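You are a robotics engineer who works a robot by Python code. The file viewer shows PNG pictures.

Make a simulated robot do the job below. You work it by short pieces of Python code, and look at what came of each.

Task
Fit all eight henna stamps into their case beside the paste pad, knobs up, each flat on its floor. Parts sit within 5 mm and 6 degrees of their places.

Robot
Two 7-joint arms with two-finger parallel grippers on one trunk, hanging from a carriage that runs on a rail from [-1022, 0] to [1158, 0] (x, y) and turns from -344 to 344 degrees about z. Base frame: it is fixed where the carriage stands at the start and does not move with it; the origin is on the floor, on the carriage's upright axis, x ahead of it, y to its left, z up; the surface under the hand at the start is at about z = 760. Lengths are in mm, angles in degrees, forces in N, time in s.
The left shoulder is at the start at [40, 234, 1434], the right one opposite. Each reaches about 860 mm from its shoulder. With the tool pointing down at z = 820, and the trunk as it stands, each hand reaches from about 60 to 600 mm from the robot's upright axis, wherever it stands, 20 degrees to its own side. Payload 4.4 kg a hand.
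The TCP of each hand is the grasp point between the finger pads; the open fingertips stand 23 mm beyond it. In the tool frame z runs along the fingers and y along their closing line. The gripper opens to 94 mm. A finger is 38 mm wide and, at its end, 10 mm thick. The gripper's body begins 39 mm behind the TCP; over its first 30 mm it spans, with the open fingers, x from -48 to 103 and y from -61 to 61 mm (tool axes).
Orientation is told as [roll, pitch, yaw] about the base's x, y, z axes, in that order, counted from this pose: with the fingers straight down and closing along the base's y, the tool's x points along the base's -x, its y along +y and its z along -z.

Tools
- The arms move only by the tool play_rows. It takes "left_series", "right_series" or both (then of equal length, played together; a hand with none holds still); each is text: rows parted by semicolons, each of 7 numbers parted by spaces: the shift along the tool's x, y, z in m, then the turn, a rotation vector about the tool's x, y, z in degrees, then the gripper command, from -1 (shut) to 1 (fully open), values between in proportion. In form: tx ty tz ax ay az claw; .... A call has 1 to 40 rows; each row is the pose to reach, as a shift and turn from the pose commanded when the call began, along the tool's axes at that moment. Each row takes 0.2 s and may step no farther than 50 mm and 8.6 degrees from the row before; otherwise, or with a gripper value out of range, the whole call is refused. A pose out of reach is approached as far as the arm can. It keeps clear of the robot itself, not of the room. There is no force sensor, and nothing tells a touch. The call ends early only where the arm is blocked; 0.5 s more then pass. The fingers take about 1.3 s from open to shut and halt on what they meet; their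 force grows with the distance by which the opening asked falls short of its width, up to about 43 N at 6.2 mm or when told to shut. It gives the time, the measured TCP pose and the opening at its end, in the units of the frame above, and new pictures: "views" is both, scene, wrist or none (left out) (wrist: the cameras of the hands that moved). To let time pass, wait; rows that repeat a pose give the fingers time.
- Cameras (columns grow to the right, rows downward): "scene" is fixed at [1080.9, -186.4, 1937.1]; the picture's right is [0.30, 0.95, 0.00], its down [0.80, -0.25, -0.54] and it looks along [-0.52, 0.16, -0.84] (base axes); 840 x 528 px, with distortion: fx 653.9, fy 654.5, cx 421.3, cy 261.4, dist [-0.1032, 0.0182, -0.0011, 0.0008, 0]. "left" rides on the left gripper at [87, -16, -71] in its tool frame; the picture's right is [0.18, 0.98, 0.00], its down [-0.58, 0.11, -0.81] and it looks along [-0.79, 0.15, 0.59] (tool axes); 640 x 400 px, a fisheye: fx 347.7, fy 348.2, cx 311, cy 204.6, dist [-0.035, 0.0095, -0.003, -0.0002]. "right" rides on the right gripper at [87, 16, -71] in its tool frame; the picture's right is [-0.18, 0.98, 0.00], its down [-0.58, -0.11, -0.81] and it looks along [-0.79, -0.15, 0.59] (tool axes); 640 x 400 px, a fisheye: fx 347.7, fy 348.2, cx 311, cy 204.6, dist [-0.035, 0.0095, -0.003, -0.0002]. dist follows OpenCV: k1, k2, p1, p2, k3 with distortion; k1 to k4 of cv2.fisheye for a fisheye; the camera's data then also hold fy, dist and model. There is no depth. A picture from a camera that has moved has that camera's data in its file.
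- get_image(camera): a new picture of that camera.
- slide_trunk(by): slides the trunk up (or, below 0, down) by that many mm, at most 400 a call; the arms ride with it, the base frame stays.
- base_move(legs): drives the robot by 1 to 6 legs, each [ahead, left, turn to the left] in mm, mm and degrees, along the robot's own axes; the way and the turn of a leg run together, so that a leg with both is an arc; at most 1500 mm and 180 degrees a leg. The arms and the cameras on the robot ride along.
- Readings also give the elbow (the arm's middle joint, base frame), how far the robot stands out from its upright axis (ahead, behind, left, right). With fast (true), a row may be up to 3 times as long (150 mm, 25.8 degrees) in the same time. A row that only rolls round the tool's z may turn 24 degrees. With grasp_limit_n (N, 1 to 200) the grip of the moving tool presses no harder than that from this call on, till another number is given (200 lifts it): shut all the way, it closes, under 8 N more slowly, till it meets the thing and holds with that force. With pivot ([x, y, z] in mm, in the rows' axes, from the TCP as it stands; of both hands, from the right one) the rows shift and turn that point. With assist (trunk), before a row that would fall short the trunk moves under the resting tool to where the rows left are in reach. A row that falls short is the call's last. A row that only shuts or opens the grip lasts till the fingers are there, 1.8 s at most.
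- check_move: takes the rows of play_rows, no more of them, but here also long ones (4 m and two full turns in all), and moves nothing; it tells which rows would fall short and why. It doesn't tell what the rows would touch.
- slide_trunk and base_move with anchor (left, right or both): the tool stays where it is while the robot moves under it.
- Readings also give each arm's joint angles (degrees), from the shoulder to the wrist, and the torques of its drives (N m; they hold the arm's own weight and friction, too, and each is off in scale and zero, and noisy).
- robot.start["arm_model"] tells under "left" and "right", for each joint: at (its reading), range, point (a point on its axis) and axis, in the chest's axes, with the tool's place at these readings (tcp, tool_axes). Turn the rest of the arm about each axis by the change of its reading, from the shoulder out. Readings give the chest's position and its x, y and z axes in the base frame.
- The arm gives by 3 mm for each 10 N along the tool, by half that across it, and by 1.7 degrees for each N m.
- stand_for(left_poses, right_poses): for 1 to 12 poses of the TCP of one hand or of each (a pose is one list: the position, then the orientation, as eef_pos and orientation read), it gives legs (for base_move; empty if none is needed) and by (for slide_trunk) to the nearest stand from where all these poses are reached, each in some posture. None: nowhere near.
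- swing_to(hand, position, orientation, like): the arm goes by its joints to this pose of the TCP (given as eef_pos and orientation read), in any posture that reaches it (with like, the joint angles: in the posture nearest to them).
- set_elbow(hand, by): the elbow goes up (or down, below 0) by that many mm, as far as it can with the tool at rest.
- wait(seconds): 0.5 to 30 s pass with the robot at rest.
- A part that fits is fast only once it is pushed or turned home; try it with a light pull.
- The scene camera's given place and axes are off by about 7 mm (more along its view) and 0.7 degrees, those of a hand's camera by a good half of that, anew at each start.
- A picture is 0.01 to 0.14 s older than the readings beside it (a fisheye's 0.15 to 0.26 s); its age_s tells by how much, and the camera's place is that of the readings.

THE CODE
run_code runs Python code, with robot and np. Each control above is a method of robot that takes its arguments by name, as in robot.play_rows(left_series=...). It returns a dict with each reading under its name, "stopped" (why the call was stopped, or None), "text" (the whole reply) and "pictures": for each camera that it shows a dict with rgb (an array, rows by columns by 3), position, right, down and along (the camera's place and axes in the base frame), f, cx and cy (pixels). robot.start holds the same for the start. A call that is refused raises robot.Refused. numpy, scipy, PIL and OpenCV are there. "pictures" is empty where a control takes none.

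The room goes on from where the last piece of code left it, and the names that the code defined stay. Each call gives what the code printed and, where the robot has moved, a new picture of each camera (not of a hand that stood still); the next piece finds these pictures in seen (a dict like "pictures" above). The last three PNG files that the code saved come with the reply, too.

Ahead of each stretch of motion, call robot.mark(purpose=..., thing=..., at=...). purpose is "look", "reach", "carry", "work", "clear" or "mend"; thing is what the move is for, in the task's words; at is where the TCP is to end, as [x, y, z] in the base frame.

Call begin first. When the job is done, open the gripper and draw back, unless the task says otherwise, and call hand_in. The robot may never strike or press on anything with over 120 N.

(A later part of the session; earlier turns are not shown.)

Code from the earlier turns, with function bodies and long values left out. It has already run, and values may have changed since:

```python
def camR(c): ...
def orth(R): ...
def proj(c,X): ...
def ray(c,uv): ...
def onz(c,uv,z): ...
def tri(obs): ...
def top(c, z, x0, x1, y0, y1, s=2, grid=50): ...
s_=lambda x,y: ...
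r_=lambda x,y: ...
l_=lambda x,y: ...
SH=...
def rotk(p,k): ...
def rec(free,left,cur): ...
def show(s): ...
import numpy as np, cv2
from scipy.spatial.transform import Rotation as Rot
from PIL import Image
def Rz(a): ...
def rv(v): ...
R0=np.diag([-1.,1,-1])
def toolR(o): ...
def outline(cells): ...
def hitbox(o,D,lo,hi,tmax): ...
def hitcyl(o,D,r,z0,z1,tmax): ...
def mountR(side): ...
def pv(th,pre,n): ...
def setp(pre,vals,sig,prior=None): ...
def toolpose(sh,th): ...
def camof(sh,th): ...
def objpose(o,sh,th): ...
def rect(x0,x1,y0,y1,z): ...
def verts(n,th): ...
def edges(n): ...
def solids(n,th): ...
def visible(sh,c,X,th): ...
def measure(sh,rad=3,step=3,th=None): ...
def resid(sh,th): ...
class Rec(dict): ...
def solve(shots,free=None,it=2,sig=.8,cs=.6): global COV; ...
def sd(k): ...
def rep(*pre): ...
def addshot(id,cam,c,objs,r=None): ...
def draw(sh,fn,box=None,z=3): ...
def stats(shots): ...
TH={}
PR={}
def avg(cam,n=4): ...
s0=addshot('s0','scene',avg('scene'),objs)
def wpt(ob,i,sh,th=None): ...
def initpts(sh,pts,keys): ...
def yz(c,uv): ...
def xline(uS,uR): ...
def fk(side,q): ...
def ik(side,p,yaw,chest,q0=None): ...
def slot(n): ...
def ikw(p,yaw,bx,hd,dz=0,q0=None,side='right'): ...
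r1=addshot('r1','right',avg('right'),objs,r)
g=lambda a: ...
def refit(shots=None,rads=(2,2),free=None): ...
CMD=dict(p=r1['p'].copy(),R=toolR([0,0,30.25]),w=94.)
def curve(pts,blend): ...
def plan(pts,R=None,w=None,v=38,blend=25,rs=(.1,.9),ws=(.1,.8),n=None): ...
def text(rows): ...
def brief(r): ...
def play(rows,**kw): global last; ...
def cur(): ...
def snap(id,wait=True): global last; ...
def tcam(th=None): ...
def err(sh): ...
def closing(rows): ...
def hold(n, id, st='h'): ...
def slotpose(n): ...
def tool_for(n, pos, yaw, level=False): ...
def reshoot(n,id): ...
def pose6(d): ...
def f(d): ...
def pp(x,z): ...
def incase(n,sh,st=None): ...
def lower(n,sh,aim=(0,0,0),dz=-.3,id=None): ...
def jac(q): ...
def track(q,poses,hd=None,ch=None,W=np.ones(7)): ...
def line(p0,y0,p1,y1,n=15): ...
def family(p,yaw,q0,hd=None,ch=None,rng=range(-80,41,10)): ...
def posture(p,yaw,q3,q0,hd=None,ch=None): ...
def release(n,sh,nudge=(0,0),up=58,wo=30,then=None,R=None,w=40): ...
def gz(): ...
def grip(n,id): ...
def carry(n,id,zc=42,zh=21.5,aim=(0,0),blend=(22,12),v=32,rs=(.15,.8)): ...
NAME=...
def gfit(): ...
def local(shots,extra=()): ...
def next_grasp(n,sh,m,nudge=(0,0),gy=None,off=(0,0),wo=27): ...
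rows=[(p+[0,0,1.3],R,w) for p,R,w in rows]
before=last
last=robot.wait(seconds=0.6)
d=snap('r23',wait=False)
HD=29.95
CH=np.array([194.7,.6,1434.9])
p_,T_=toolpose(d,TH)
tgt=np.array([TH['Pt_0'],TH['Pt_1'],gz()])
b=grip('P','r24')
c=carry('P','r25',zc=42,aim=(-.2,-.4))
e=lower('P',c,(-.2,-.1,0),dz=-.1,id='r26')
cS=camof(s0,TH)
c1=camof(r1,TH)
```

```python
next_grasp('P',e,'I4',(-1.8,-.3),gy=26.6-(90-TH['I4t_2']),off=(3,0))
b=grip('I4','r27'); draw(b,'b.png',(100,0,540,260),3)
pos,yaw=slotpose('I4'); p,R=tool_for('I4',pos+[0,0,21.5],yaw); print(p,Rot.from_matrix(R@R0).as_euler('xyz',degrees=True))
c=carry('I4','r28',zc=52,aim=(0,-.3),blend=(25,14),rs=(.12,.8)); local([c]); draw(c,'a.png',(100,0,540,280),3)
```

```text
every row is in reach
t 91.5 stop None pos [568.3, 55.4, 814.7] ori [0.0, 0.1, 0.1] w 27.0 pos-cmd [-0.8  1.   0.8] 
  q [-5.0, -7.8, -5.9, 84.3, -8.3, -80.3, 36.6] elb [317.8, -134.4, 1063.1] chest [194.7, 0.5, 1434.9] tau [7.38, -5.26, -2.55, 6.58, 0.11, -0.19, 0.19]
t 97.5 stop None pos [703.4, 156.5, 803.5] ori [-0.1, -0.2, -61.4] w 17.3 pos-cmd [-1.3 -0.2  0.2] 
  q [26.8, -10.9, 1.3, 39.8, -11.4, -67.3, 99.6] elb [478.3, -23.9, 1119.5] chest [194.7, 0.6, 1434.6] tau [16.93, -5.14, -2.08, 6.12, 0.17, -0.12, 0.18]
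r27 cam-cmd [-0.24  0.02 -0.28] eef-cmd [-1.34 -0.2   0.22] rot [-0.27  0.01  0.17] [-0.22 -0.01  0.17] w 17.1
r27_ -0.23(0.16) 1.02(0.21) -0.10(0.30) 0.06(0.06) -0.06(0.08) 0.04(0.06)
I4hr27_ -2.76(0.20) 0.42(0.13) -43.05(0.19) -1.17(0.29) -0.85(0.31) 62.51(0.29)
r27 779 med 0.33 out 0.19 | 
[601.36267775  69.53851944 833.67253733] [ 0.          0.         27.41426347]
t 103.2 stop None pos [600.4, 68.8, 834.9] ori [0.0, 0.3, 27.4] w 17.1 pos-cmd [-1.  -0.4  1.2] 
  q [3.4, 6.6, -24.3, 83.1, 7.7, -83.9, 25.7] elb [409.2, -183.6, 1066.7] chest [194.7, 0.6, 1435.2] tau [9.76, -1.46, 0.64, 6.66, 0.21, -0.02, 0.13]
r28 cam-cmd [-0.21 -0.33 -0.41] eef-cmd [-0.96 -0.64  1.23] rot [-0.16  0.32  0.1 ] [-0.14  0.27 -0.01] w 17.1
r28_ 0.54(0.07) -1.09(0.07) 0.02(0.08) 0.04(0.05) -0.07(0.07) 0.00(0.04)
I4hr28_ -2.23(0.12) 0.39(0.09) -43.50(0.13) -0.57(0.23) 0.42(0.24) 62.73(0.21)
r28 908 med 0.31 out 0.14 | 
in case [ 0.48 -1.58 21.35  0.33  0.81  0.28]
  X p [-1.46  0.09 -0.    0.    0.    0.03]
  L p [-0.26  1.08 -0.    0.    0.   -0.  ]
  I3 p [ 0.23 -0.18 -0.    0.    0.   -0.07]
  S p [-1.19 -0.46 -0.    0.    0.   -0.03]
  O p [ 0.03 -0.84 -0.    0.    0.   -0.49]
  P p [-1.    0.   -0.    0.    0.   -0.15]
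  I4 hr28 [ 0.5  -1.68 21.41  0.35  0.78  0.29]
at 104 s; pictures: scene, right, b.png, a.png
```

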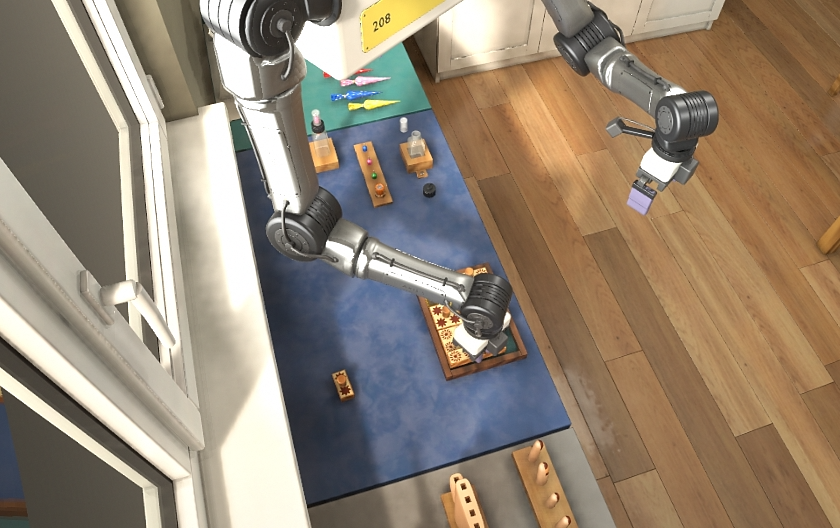

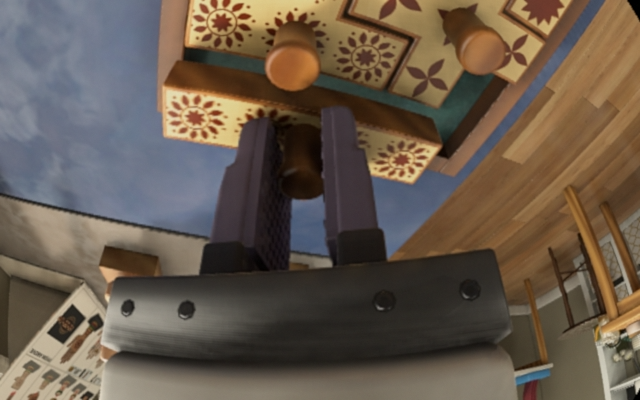

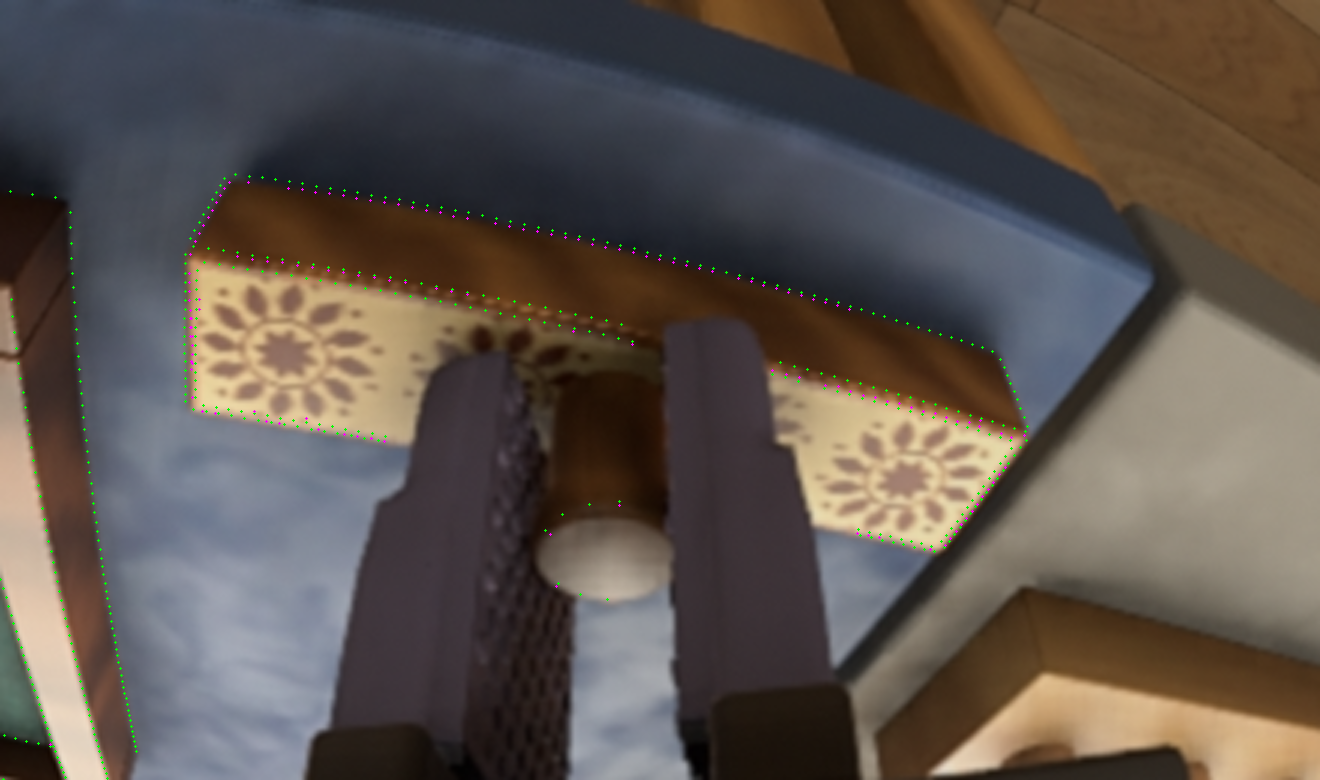

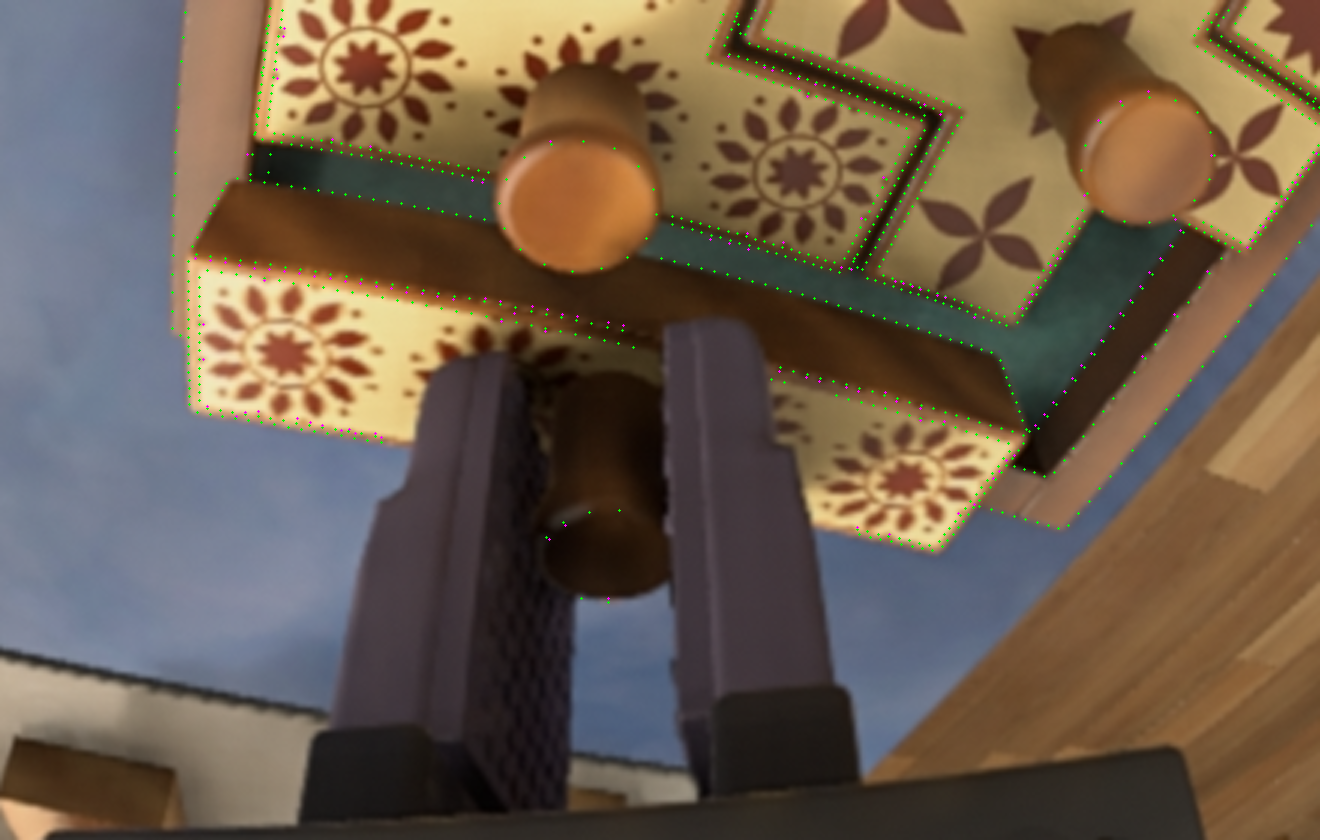

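```python
e=lower('I4',c,(-1.0,-.2,0),dz=-.1,id='r29'); local([e]); draw(e,'a.png',(100,0,540,280),3)
```

```text
correct [-1.49  1.48  0.  ] -0.29 down 21.5
t 105.9 stop None pos [599.3, 71.6, 814.4] ori [-0.2, 0.2, 27.2] w 17.1 pos-cmd [-0.6  0.9  2.2] 
  q [3.9, 5.8, -24.6, 78.6, 7.1, -80.0, 25.7] elb [407.2, -177.6, 1065.1] chest [195.2, 0.9, 1434.5] tau [8.06, -1.92, 0.43, 5.83, 0.15, -0.19, 0.21]
r29 cam-cmd [1.05 0.08 2.35] eef-cmd [-0.77  0.68  2.24] rot [-0.09  0.04 -0.08] [-0.18  0.13 -0.12] w 17.1
r29_ -0.36(0.05) -0.25(0.06) -1.29(0.07) -0.03(0.06) -0.12(0.05) 0.08(0.04)
I4hr29_ -2.11(0.15) 0.49(0.11) -43.55(0.14) -0.02(0.24) 0.60(0.28) 63.04(0.24)
r29 829 med 0.35 out 0.18 | 
in case [-1.19  1.43 -0.27  0.49  0.45  0.23]
  X p [-1.45  0.13 -0.    0.    0.    0.04]
  L p [-0.26  1.08 -0.    0.    0.   -0.  ]
  I3 p [ 0.23 -0.18 -0.    0.    0.   -0.07]
  S p [-1.18 -0.47 -0.    0.    0.   -0.05]
  O p [ 0.03 -0.84 -0.    0.    0.   -0.49]
  P p [-1.05 -0.1  -0.    0.    0.   -0.19]
  I4 hr29 [-1.15  1.08 -0.43  0.58  0.19  0.33]
at 106 s; pictures: scene, right, a.png
```

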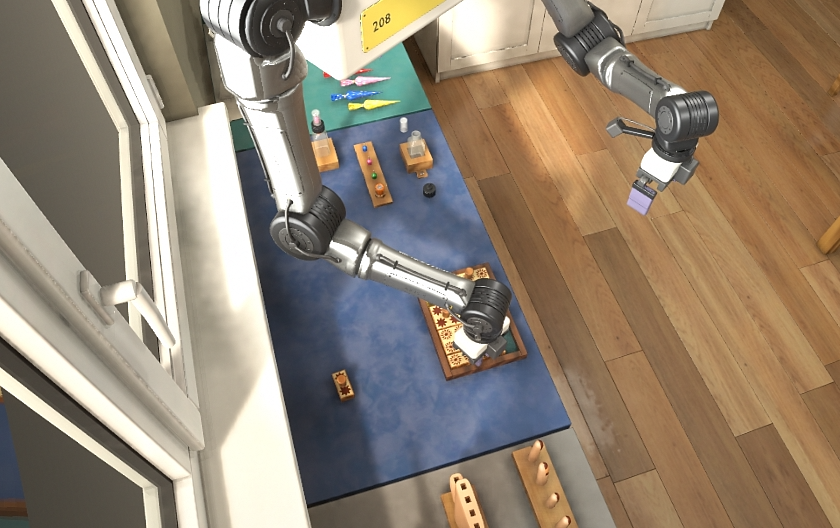

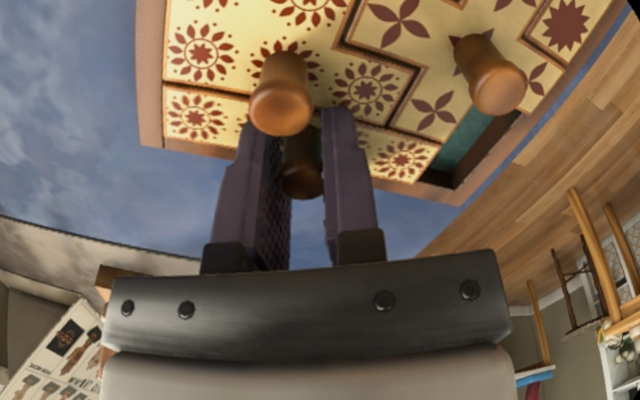

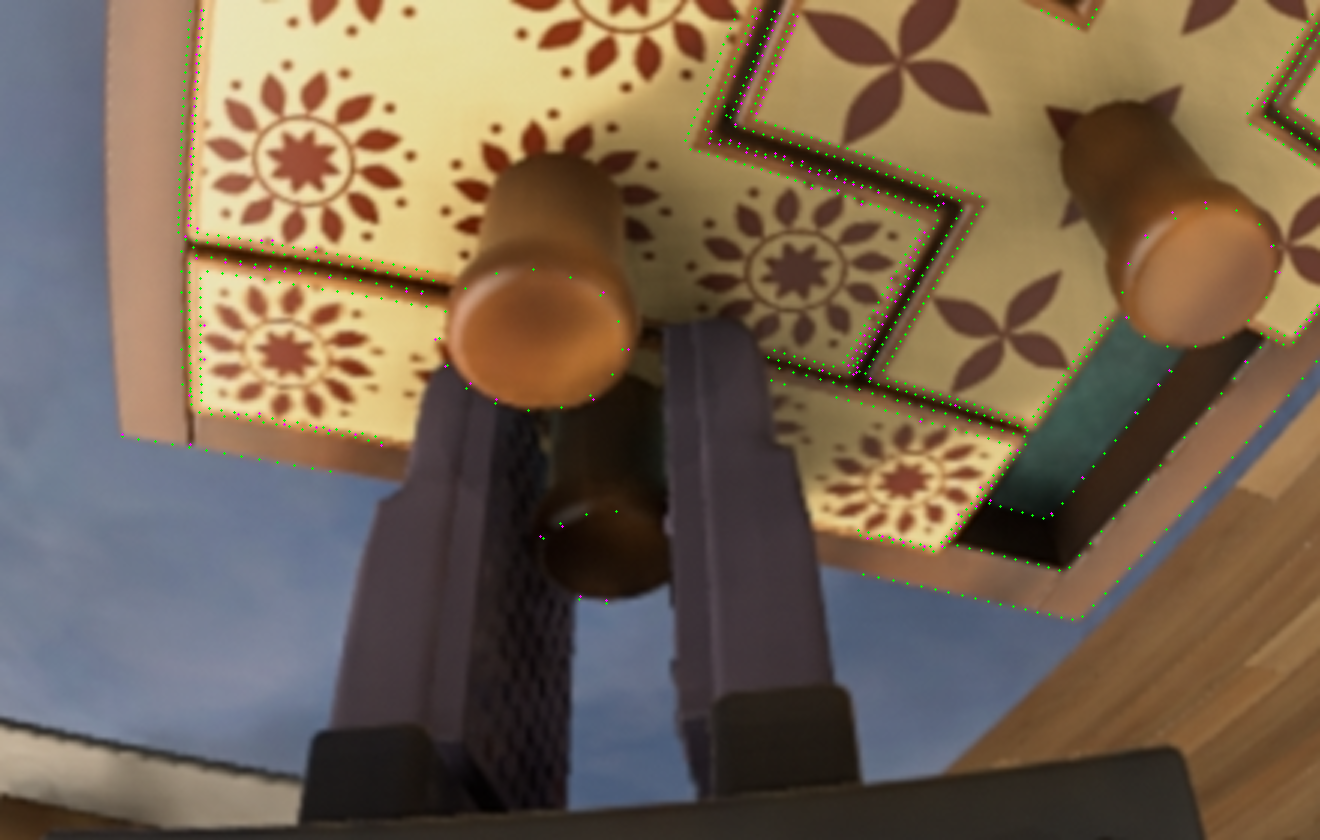

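```python
o=track(e['q'],line(e['p'],27,[579,-190,865],5)); print(o[-1][0].round(),o[-1][1].round()); assert o[-1][1][1]>-310
next_grasp('I4',e,'I2',(.5,-1.7))
b=grip('I2','r30'); draw(b,'b.png',(100,0,540,260),3)
c=carry('I2','r31',zc=53,aim=(-.9,0),blend=(28,14)); local([c]); draw(c,'a.png',(130,0,470,230),4)
```

```text
[-25.  23.  -0. 107.  21. -80.  32.] [ 319. -370. 1110.]
Traceback (most recent call last):
  File "code43", line 2, in <module>
    o=track(e['q'],line(e['p'],27,[579,-190,865],5)); print(o[-1][0].round(),o[-1][1].round()); assert o[-1][1][1]>-310
                                                                                                       ^^^^^^^^^^^^^^^^
AssertionError
at 106 s; pictures: none, as the robot has not moved
```

```python
pI=np.array([TH['I2t_0'],TH['I2t_1'],852]); yI=TH['I2t_2']
qb=posture(pI,yI,13,[-21,6,13,95,11,-75,12]); print(qb.round(1))
qa=track(e['q'],line(e['p'],27,e['p']+[0,0,58],27,4))[-1][0]
for t in np.linspace(0,1,7):
    p,R,pts=fk('right',qa+(qb-qa)*t); w_=Rz(HD)@p+CH; el=Rz(HD)@pts[3]+CH; print('  ',w_.round(),el.round()); assert w_[2]>840 and el[1]>-310
robot.mark(purpose='clear',thing=NAME['I4'],at=[float(x) for x in CMD['p']+[0,0,58]])
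rows=release('I4',e,(.5,-1.7),58,wo=27,w=38); rows=[(p+[0,0,.6],R,w) for p,R,w in rows]
play(rows)
robot.mark(purpose='reach',thing=NAME['I2'],at=[float(pI[0]),float(pI[1]),803])
last=robot.swing_to(hand='right',position=[float(x) for x in pI],orientation=[0,0,float(yI)],like=[float(x) for x in qb])
CMD.update(p=pI.copy(),R=toolR([0,0,yI])); brief(last)
assert not last['stopped'] and np.linalg.norm(np.array(last['right_eef_pos'])-pI)<3.5
play(closing(plan([[pI[0],pI[1],gz()]],None,32,v=22)),grasp_limit_n=15)
b=grip('I2','r30'); draw(b,'b.png',(100,0,540,260),3)
c=carry('I2','r31',zc=53,aim=(-.9,0),blend=(28,14)); local([c]); draw(c,'a.png',(130,0,470,230),4)
```

```text
[-22.9   7.7  13.  104.2  12.1 -83.4  14.3]
   [600.  71. 872.] [ 404. -189. 1064.]
   [599.  37. 864.] [ 383. -205. 1062.]
   [598.  -1. 857.] [ 361. -222. 1062.]
   [596. -43. 852.] [ 340. -239. 1063.]
   [592. -89. 848.] [ 318. -256. 1068.]
   [ 586. -138.  848.] [ 296. -273. 1074.]
   [ 579. -190.  852.] [ 275. -290. 1082.]
t 108.4 stop None pos [598.4, 69.4, 869.9] ori [-0.1, 0.2, 27.0] w 37.9 pos-cmd [-2.   0.4 -0.9] 
  q [2.4, 7.1, -23.8, 90.9, 7.5, -90.4, 26.7] elb [401.3, -191.7, 1061.7] chest [195.0, 0.8, 1434.4] tau [9.75, -2.36, 0.07, 6.93, 0.15, -0.06, 0.14]
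t 110.2 stop None pos [578.2, -190.4, 851.0] ori [0.0, 0.2, 5.1] w 37.9 pos-cmd [-0.5  0.  -1. ] 
  q [-23.0, 7.9, 12.7, 104.2, 12.3, -83.4, 14.5] elb [279.3, -291.9, 1080.6] chest [195.1, 0.8, 1434.4] tau [1.45, 4.21, 0.88, 6.71, 0.1, -0.27, 0.22]
t 112.8 stop None pos [578.2, -190.2, 801.8] ori [-0.4, -0.2, 5.2] w 17.0 pos-cmd [-0.5  0.2 -1.5] 
  q [-20.9, 7.5, 11.6, 94.2, 11.1, -75.0, 13.5] elb [285.7, -283.0, 1076.6] chest [195.0, 0.9, 1434.4] tau [1.37, 3.83, 1.08, 6.33, 0.05, -0.08, 0.2]
r30 cam-cmd [ 0.04  1.66 -2.18] eef-cmd [-0.47  0.22 -1.58] rot [-0.21 -0.17  0.2 ] [-0.38 -0.23  0.17] w 16.9
r30_ -0.13(0.59) -0.06(0.65) -0.21(0.44) -0.01(0.09) 0.00(0.10) 0.01(0.09)
I2hr30_ 0.55(0.46) 0.15(0.39) -42.52(0.65) 0.01(0.47) -0.17(0.46) -0.80(0.67)
r30 121 med 0.60 out 0.09 | 
t 117.8 stop None pos [582.6, 138.0, 832.0] ori [0.1, -0.1, 1.0] w 16.9 pos-cmd [-0.8 -0.5 -1.1] 
  q [4.2, -10.3, -12.7, 75.5, -9.1, -82.0, 43.8] elb [359.2, -90.3, 1072.1] chest [195.0, 0.8, 1434.3] tau [10.19, -6.69, -2.33, 6.59, 0.22, -0.08, 0.1]
r31 cam-cmd [ 0.66 -0.77 -0.15] eef-cmd [-0.78 -0.37 -1.35] rot [-0.08 -0.05  0.33] [ 0.1  -0.1   0.28] w 16.9
r31_ -0.51(0.09) -0.89(0.06) -0.62(0.12) -0.00(0.05) -0.13(0.06) 0.15(0.04)
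I2hr31_ 0.75(0.24) 0.24(0.21) -42.54(0.27) -0.04(0.46) -0.13(0.38) -0.78(0.39)
r31 813 med 0.41 out 0.21 | 
in case [-1.1  -1.16 20.37 -0.03 -0.33  0.48]
  X p [-1.45  0.15 -0.    0.    0.    0.05]
  L p [-0.26  1.08 -0.    0.    0.   -0.  ]
  I3 p [ 0.27 -0.17 -0.    0.    0.   -0.06]
  S p [-1.18 -0.47 -0.    0.    0.   -0.05]
  O p [ 0.02 -0.84 -0.    0.    0.   -0.47]
  I2 hr31 [-1.150e+00 -1.250e+00  2.028e+01 -2.000e-02 -2.200e-01  3.400e-01]
  P p [-1.03 -0.1  -0.    0.    0.   -0.16]
  I4 p [-1.52 -1.05 -0.    0.    0.    0.39]
at 118 s; pictures: scene, right, b.png, a.png
```

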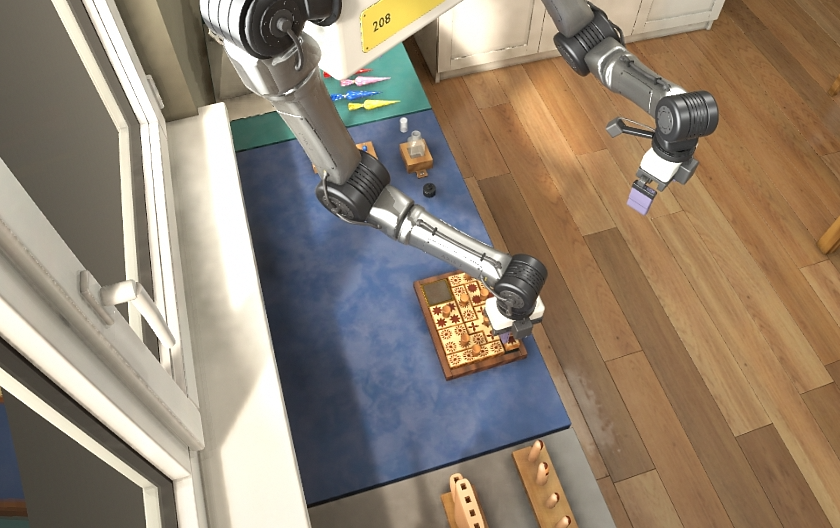

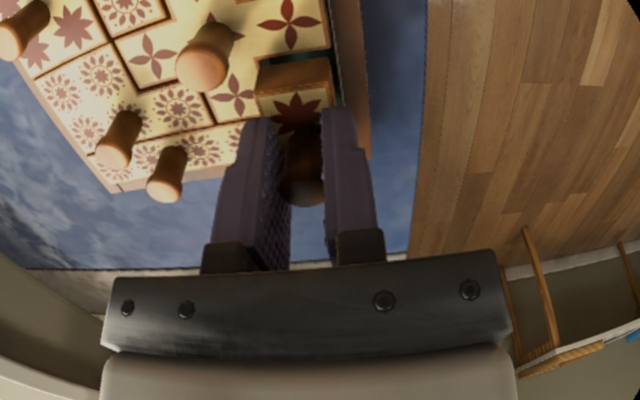

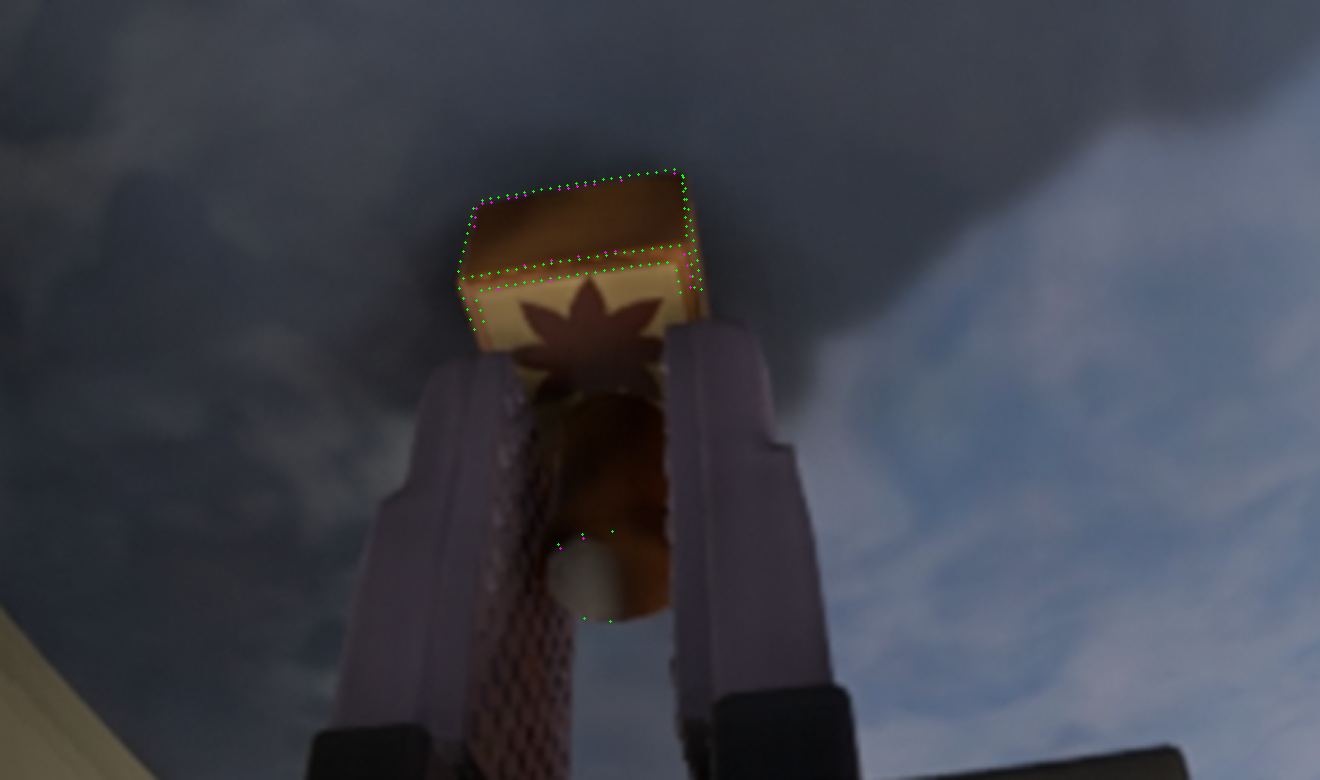

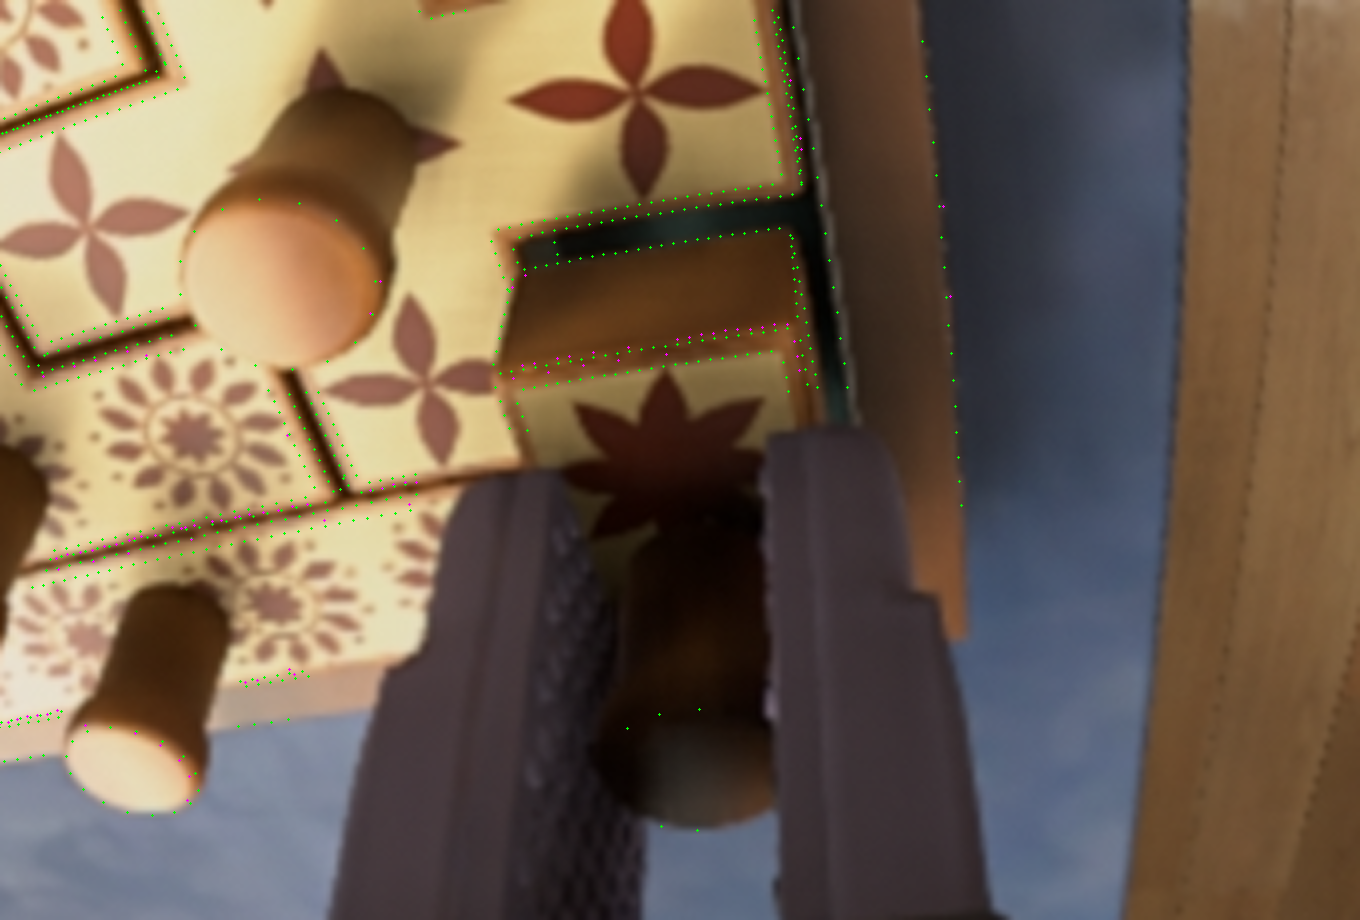

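```python
e=lower('I2',c,(-1.15,-.4,0.2),dz=-.2,id='r32'); local([e]); draw(e,'a.png',(130,0,470,230),4)
```

```text
correct [-0.    0.85  0.  ] -0.14 down 20.5
t 119.7 stop None pos [582.4, 139.1, 812.8] ori [0.1, -0.1, 1.0] w 16.9 pos-cmd [-1.  -0.2  0.1] 
  q [5.5, -10.3, -12.3, 70.3, -9.0, -78.1, 44.2] elb [367.9, -87.3, 1074.8] chest [195.0, 0.9, 1434.3] tau [10.95, -6.89, -2.03, 6.72, 0.15, -0.04, 0.15]
r32 cam-cmd [ 1.63  0.05 -0.26] eef-cmd [-0.97 -0.32  0.13] rot [ 0.12 -0.03  0.28] [ 0.1  -0.1   0.28] w 16.9
r32_ 0.46(0.05) -1.10(0.04) -0.88(0.10) -0.02(0.05) -0.06(0.05) 0.01(0.04)
I2hr32_ 0.70(0.31) 0.19(0.21) -42.52(0.27) -0.08(0.45) -0.14(0.49) -0.56(0.37)
r32 947 med 0.37 out 0.10 | 
in case [ 0.02 -0.22  0.1   0.01 -0.27  0.52]
  X p [-1.46  0.17 -0.    0.    0.    0.03]
  L p [-0.26  1.08 -0.    0.    0.   -0.  ]
  I3 p [ 0.31 -0.17 -0.    0.    0.   -0.05]
  S p [-1.19 -0.47 -0.    0.    0.   -0.05]
  O p [ 0.01 -0.87 -0.    0.    0.   -0.46]
  I2 hr32 [ 0.01 -0.22  0.1  -0.   -0.24  0.52]
  P p [-0.98 -0.19 -0.    0.    0.   -0.14]
  I4 p [-1.64 -1.02 -0.    0.    0.    0.44]
at 120 s; pictures: scene, right, a.png
```

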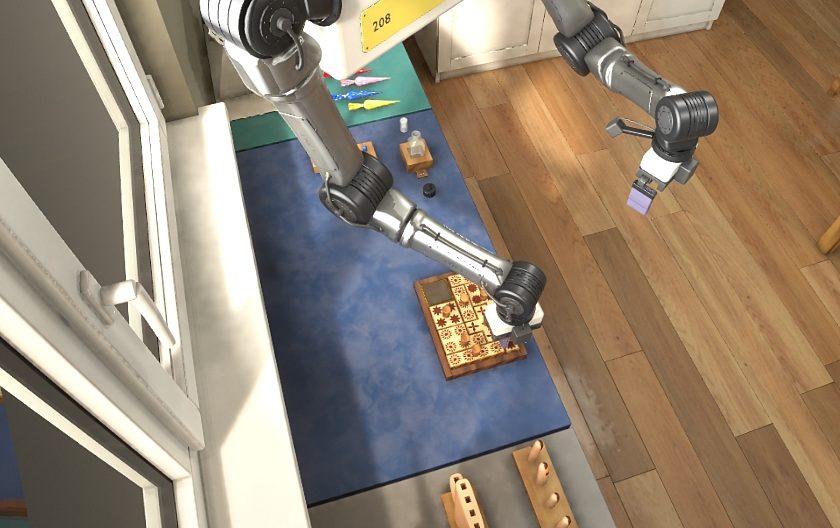

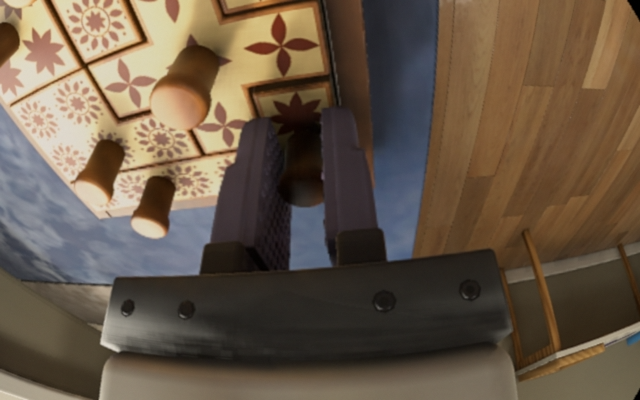

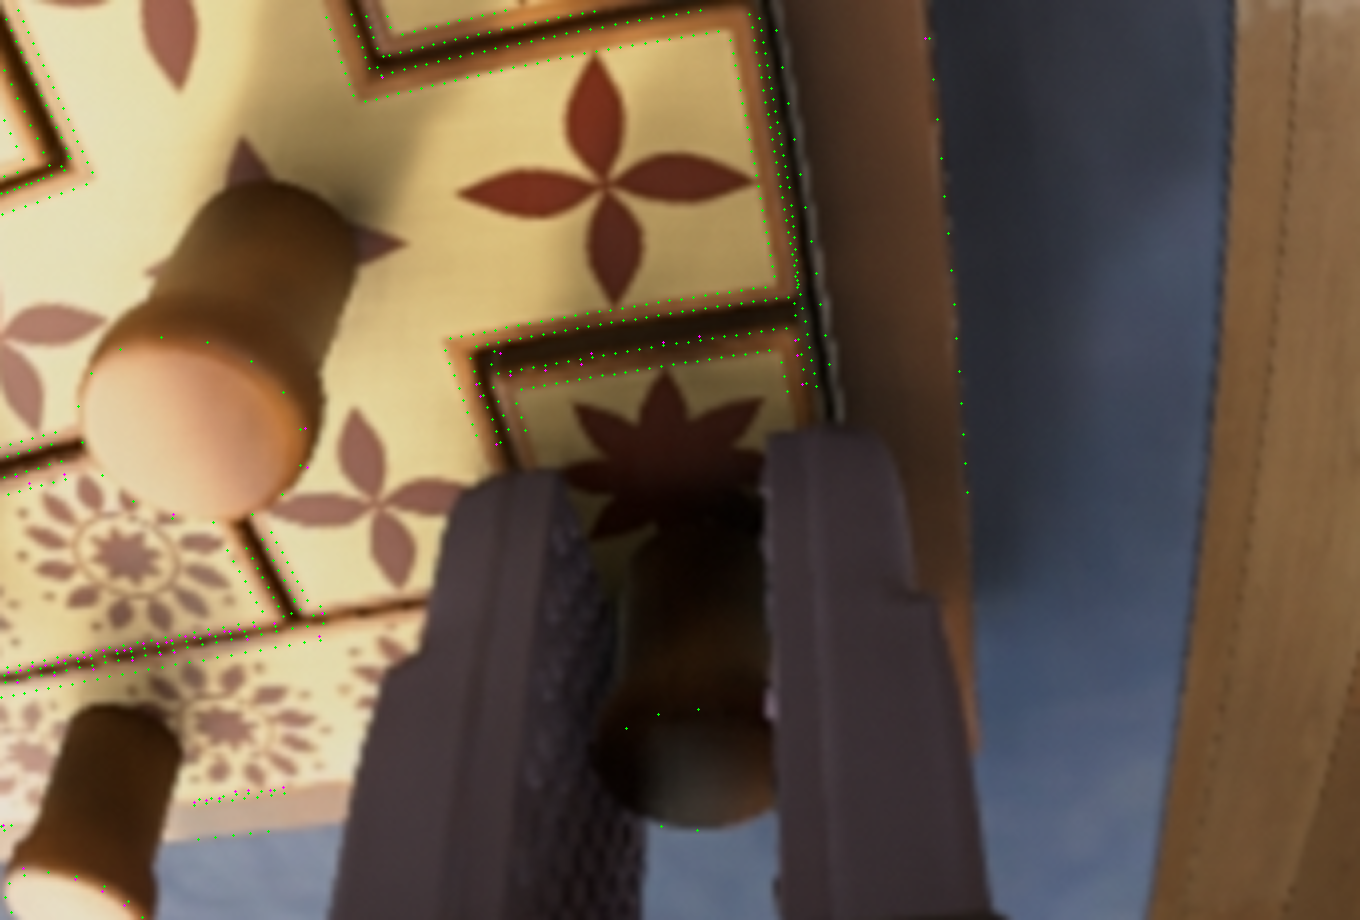

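```python
end=np.array([415,85,925.])
rows=release('I2',e,(0,0),75,wo=30,then=[end],R=CMD['R'],w=94)
ck=robot.check_move(right_series=text(rows))['text']; print(ck); assert 'every row' in ck
robot.mark(purpose='clear',thing=NAME['I2'],at=[float(x) for x in end])
play(rows)
f_=snap('r33'); refit([f_],(5,4,3,2),lambda k:k[:-1]=='r33_'); local([f_]); stats([f_])
# free 6-DoF check of each stamp, from this picture and the scene camera
sF=addshot('sF','scene',avg('scene',6),cur())
for n in SH:
    v=pv(TH,n+'p_',3); setp(n+'fz_',[v[0],v[1],TH['zt']+TH['fz'],0,0,v[2]],[3,3,3,3,3,3])
for s in (f_,sF): s['objs']=[('case','')]+[(n,'fz') for n in SH]
refit([f_,sF],(2,2,2),lambda k:k[:-1].endswith('fz_') or k[:-1]=='r33_')
for n in SH: print(n,incase(n,f_,'fz').round(1),'sd z %.2f'%sd(n+'fz_2'))
Image.fromarray(np.clip(f_['im'][0:260,150:450],0,255).astype(np.uint8)).resize((1200,1040),Image.BICUBIC).save('a.png')
Image.fromarray(np.clip(sF['im'][250:395,395:550],0,255).astype(np.uint8)).resize((1085,1015),Image.BICUBIC).save('b.png')
Image.fromarray(np.hstack([np.clip(s['im'][0:528,270:600],0,255).astype(np.uint8) for s in (s0,sF)])).resize((1320,1056),Image.BICUBIC).save('c.png')
```

```text
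every row is in reach
t 123.2 stop None pos [415.0, 86.0, 926.7] ori [0.0, -0.3, 0.6] w 93.9 pos-cmd [0.  1.  1.7] 
  q [-21.1, -7.9, -28.3, 112.6, -16.8, -96.7, 51.8] elb [222.3, -178.7, 1080.9] chest [195.6, -0.0, 1433.4] tau [0.49, -7.73, -3.92, 6.94, 0.1, -0.23, 0.2]
r33 cam-cmd [-0.31  2.21  1.36] eef-cmd [-0.1  0.9  1.6] rot [-0.   -0.24  0.01] [ 0.   -0.3  -0.12] w 93.9
  X p [-1.46  0.17 -0.    0.    0.    0.03]
  L p [-0.25  1.08 -0.    0.    0.   -0.02]
  I3 p [ 0.31 -0.17 -0.    0.    0.   -0.05]
  S p [-1.19 -0.47 -0.    0.    0.   -0.05]
  O p [ 0.01 -0.87 -0.    0.    0.   -0.44]
  I2 p [ 0.19 -0.11 -0.    0.    0.    0.41]
  P p [-0.98 -0.21 -0.    0.    0.   -0.15]
  I4 p [-1.62 -1.08 -0.    0.    0.    0.41]
r33 1325 med 0.42 out 0.19 | 
X [-1.5 -0.1  0.6 -0.1  1.  -0.5] sd z 0.76
L [-0.1  0.9  0.7 -1.  -0.8 -0.7] sd z 0.60
I3 [-0.8 -0.2  0.1 -0.2  0.2 -0.6] sd z 1.15
S [-1.8 -0.7  0.8 -0.5  0.2 -0.4] sd z 0.95
O [-0.7 -0.8  0.6 -1.5  0.6 -0.7] sd z 0.73
I2 [ 0.3 -0.1  0.4  0.4  0.1 -0.2] sd z 1.06
P [-1.5 -0.   0.3 -0.7  1.6 -0.9] sd z 0.77
I4 [-1.7 -1.2  0.4  1.1 -0.3  0.5] sd z 0.60
at 124 s; pictures: scene, right, a.png, b.png, c.png
```

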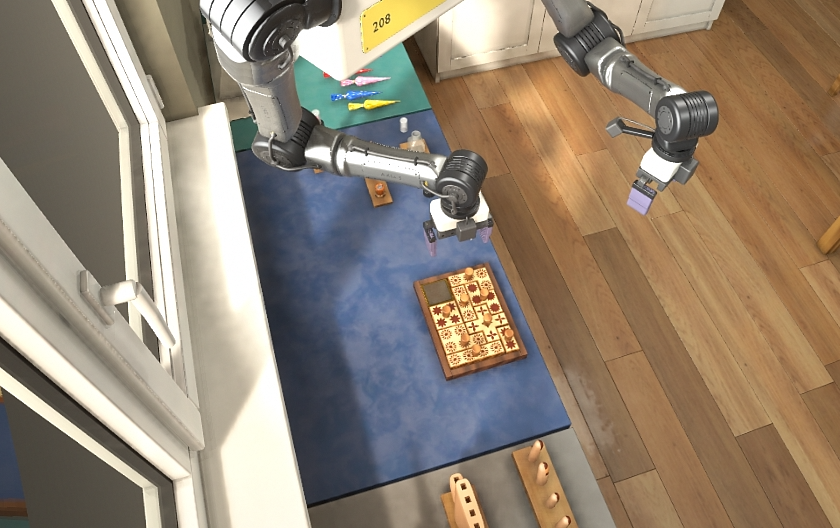

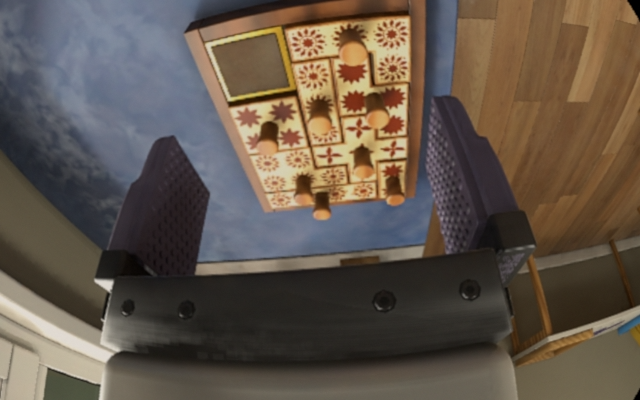

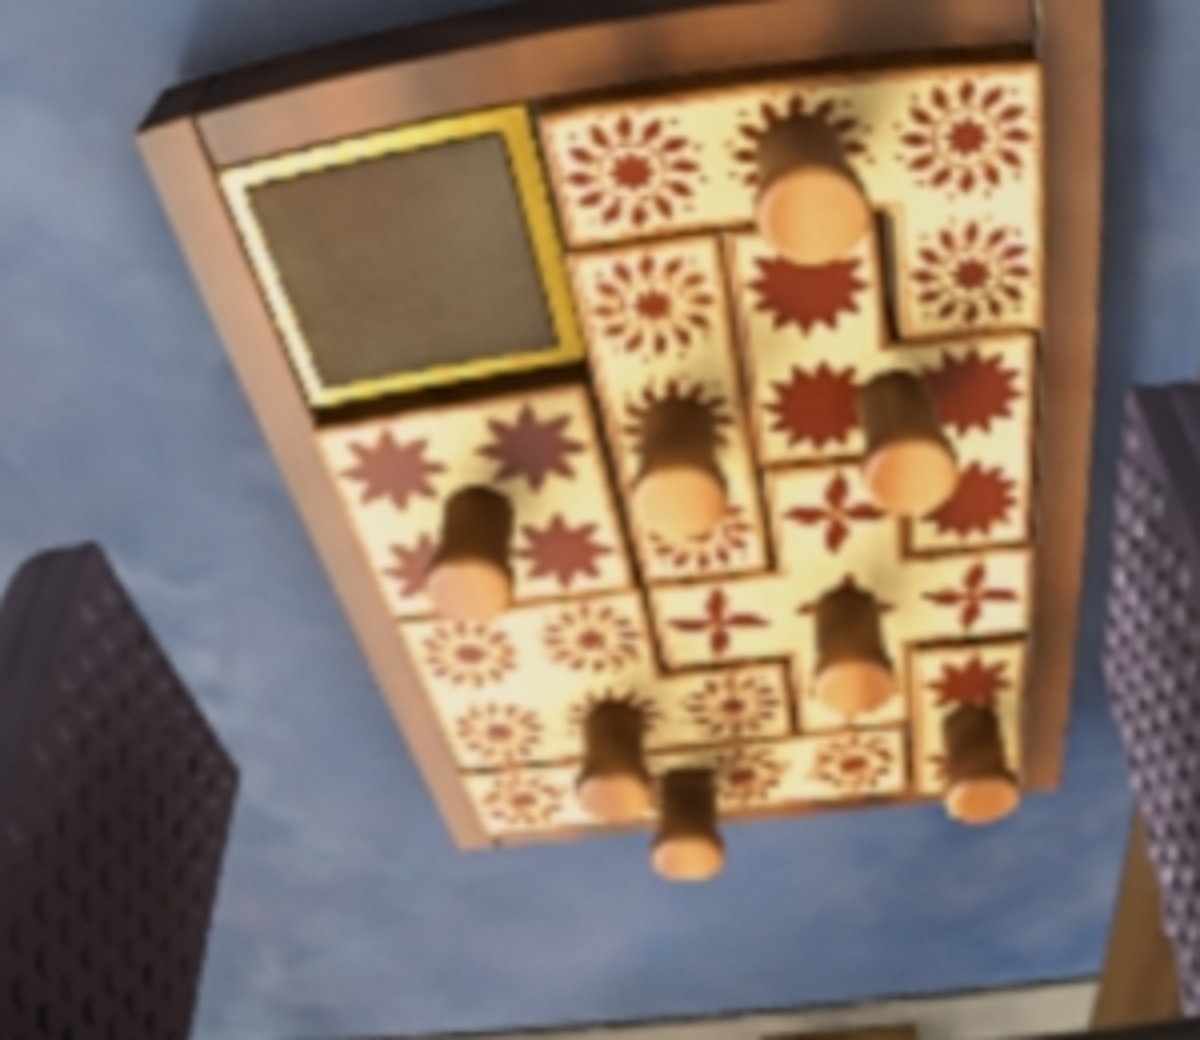

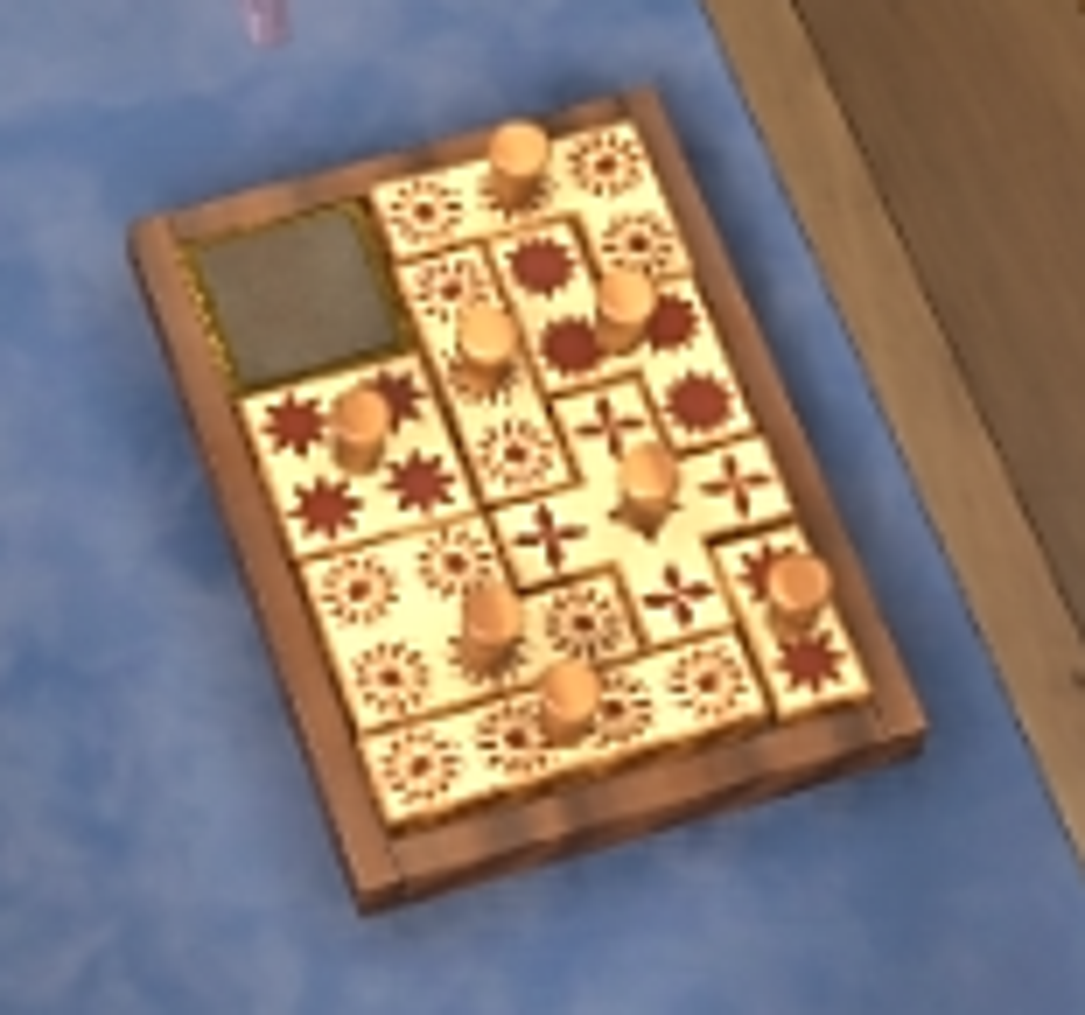

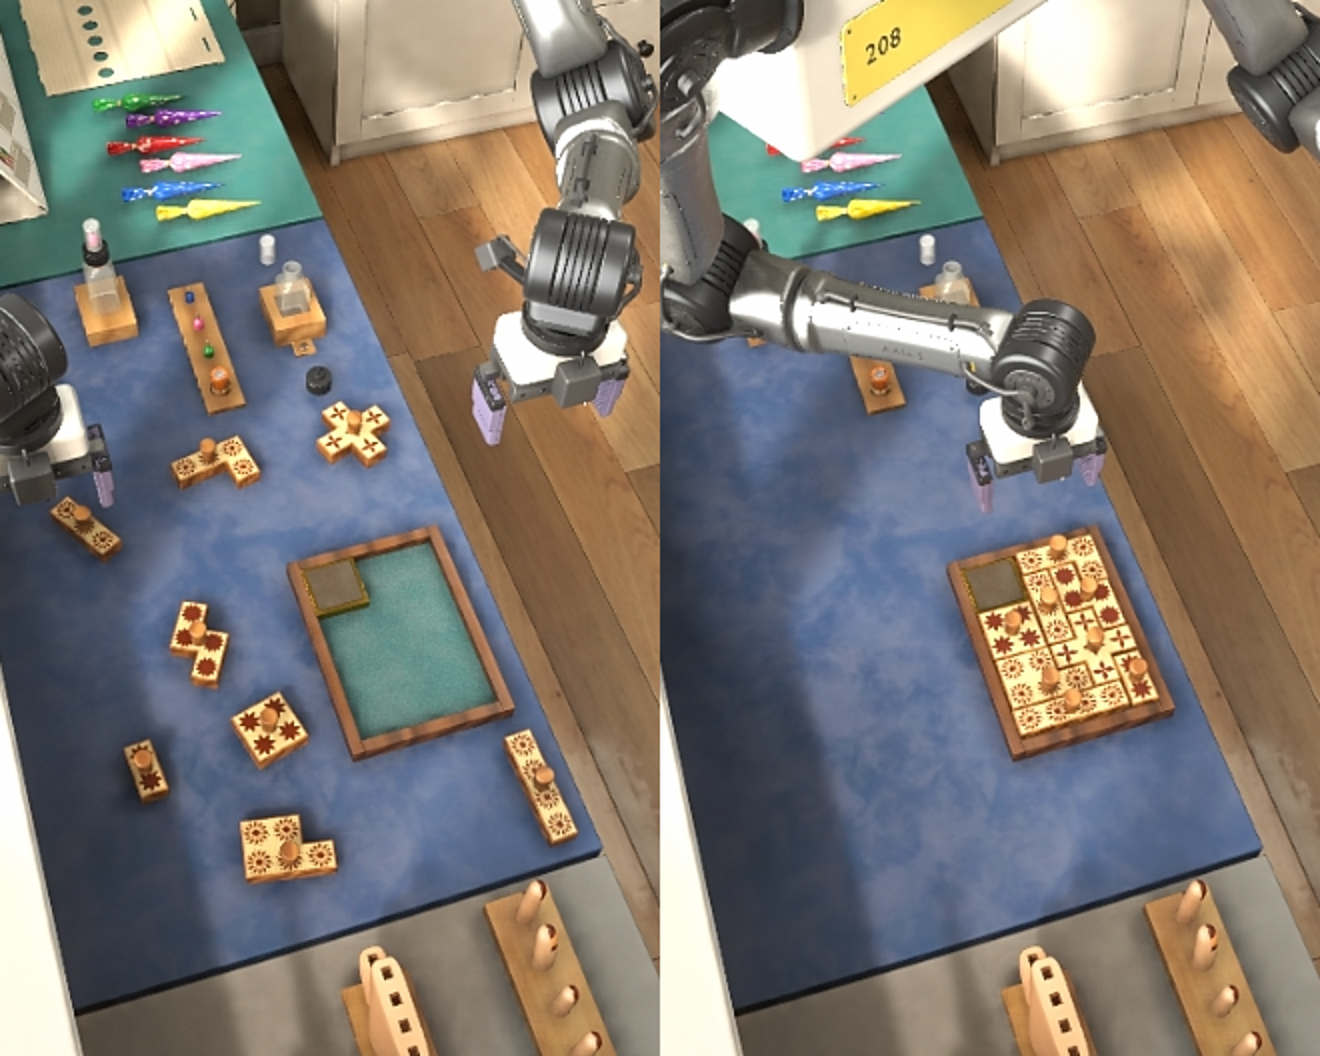

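Request:
hand_in()

```text
Handed in.
```

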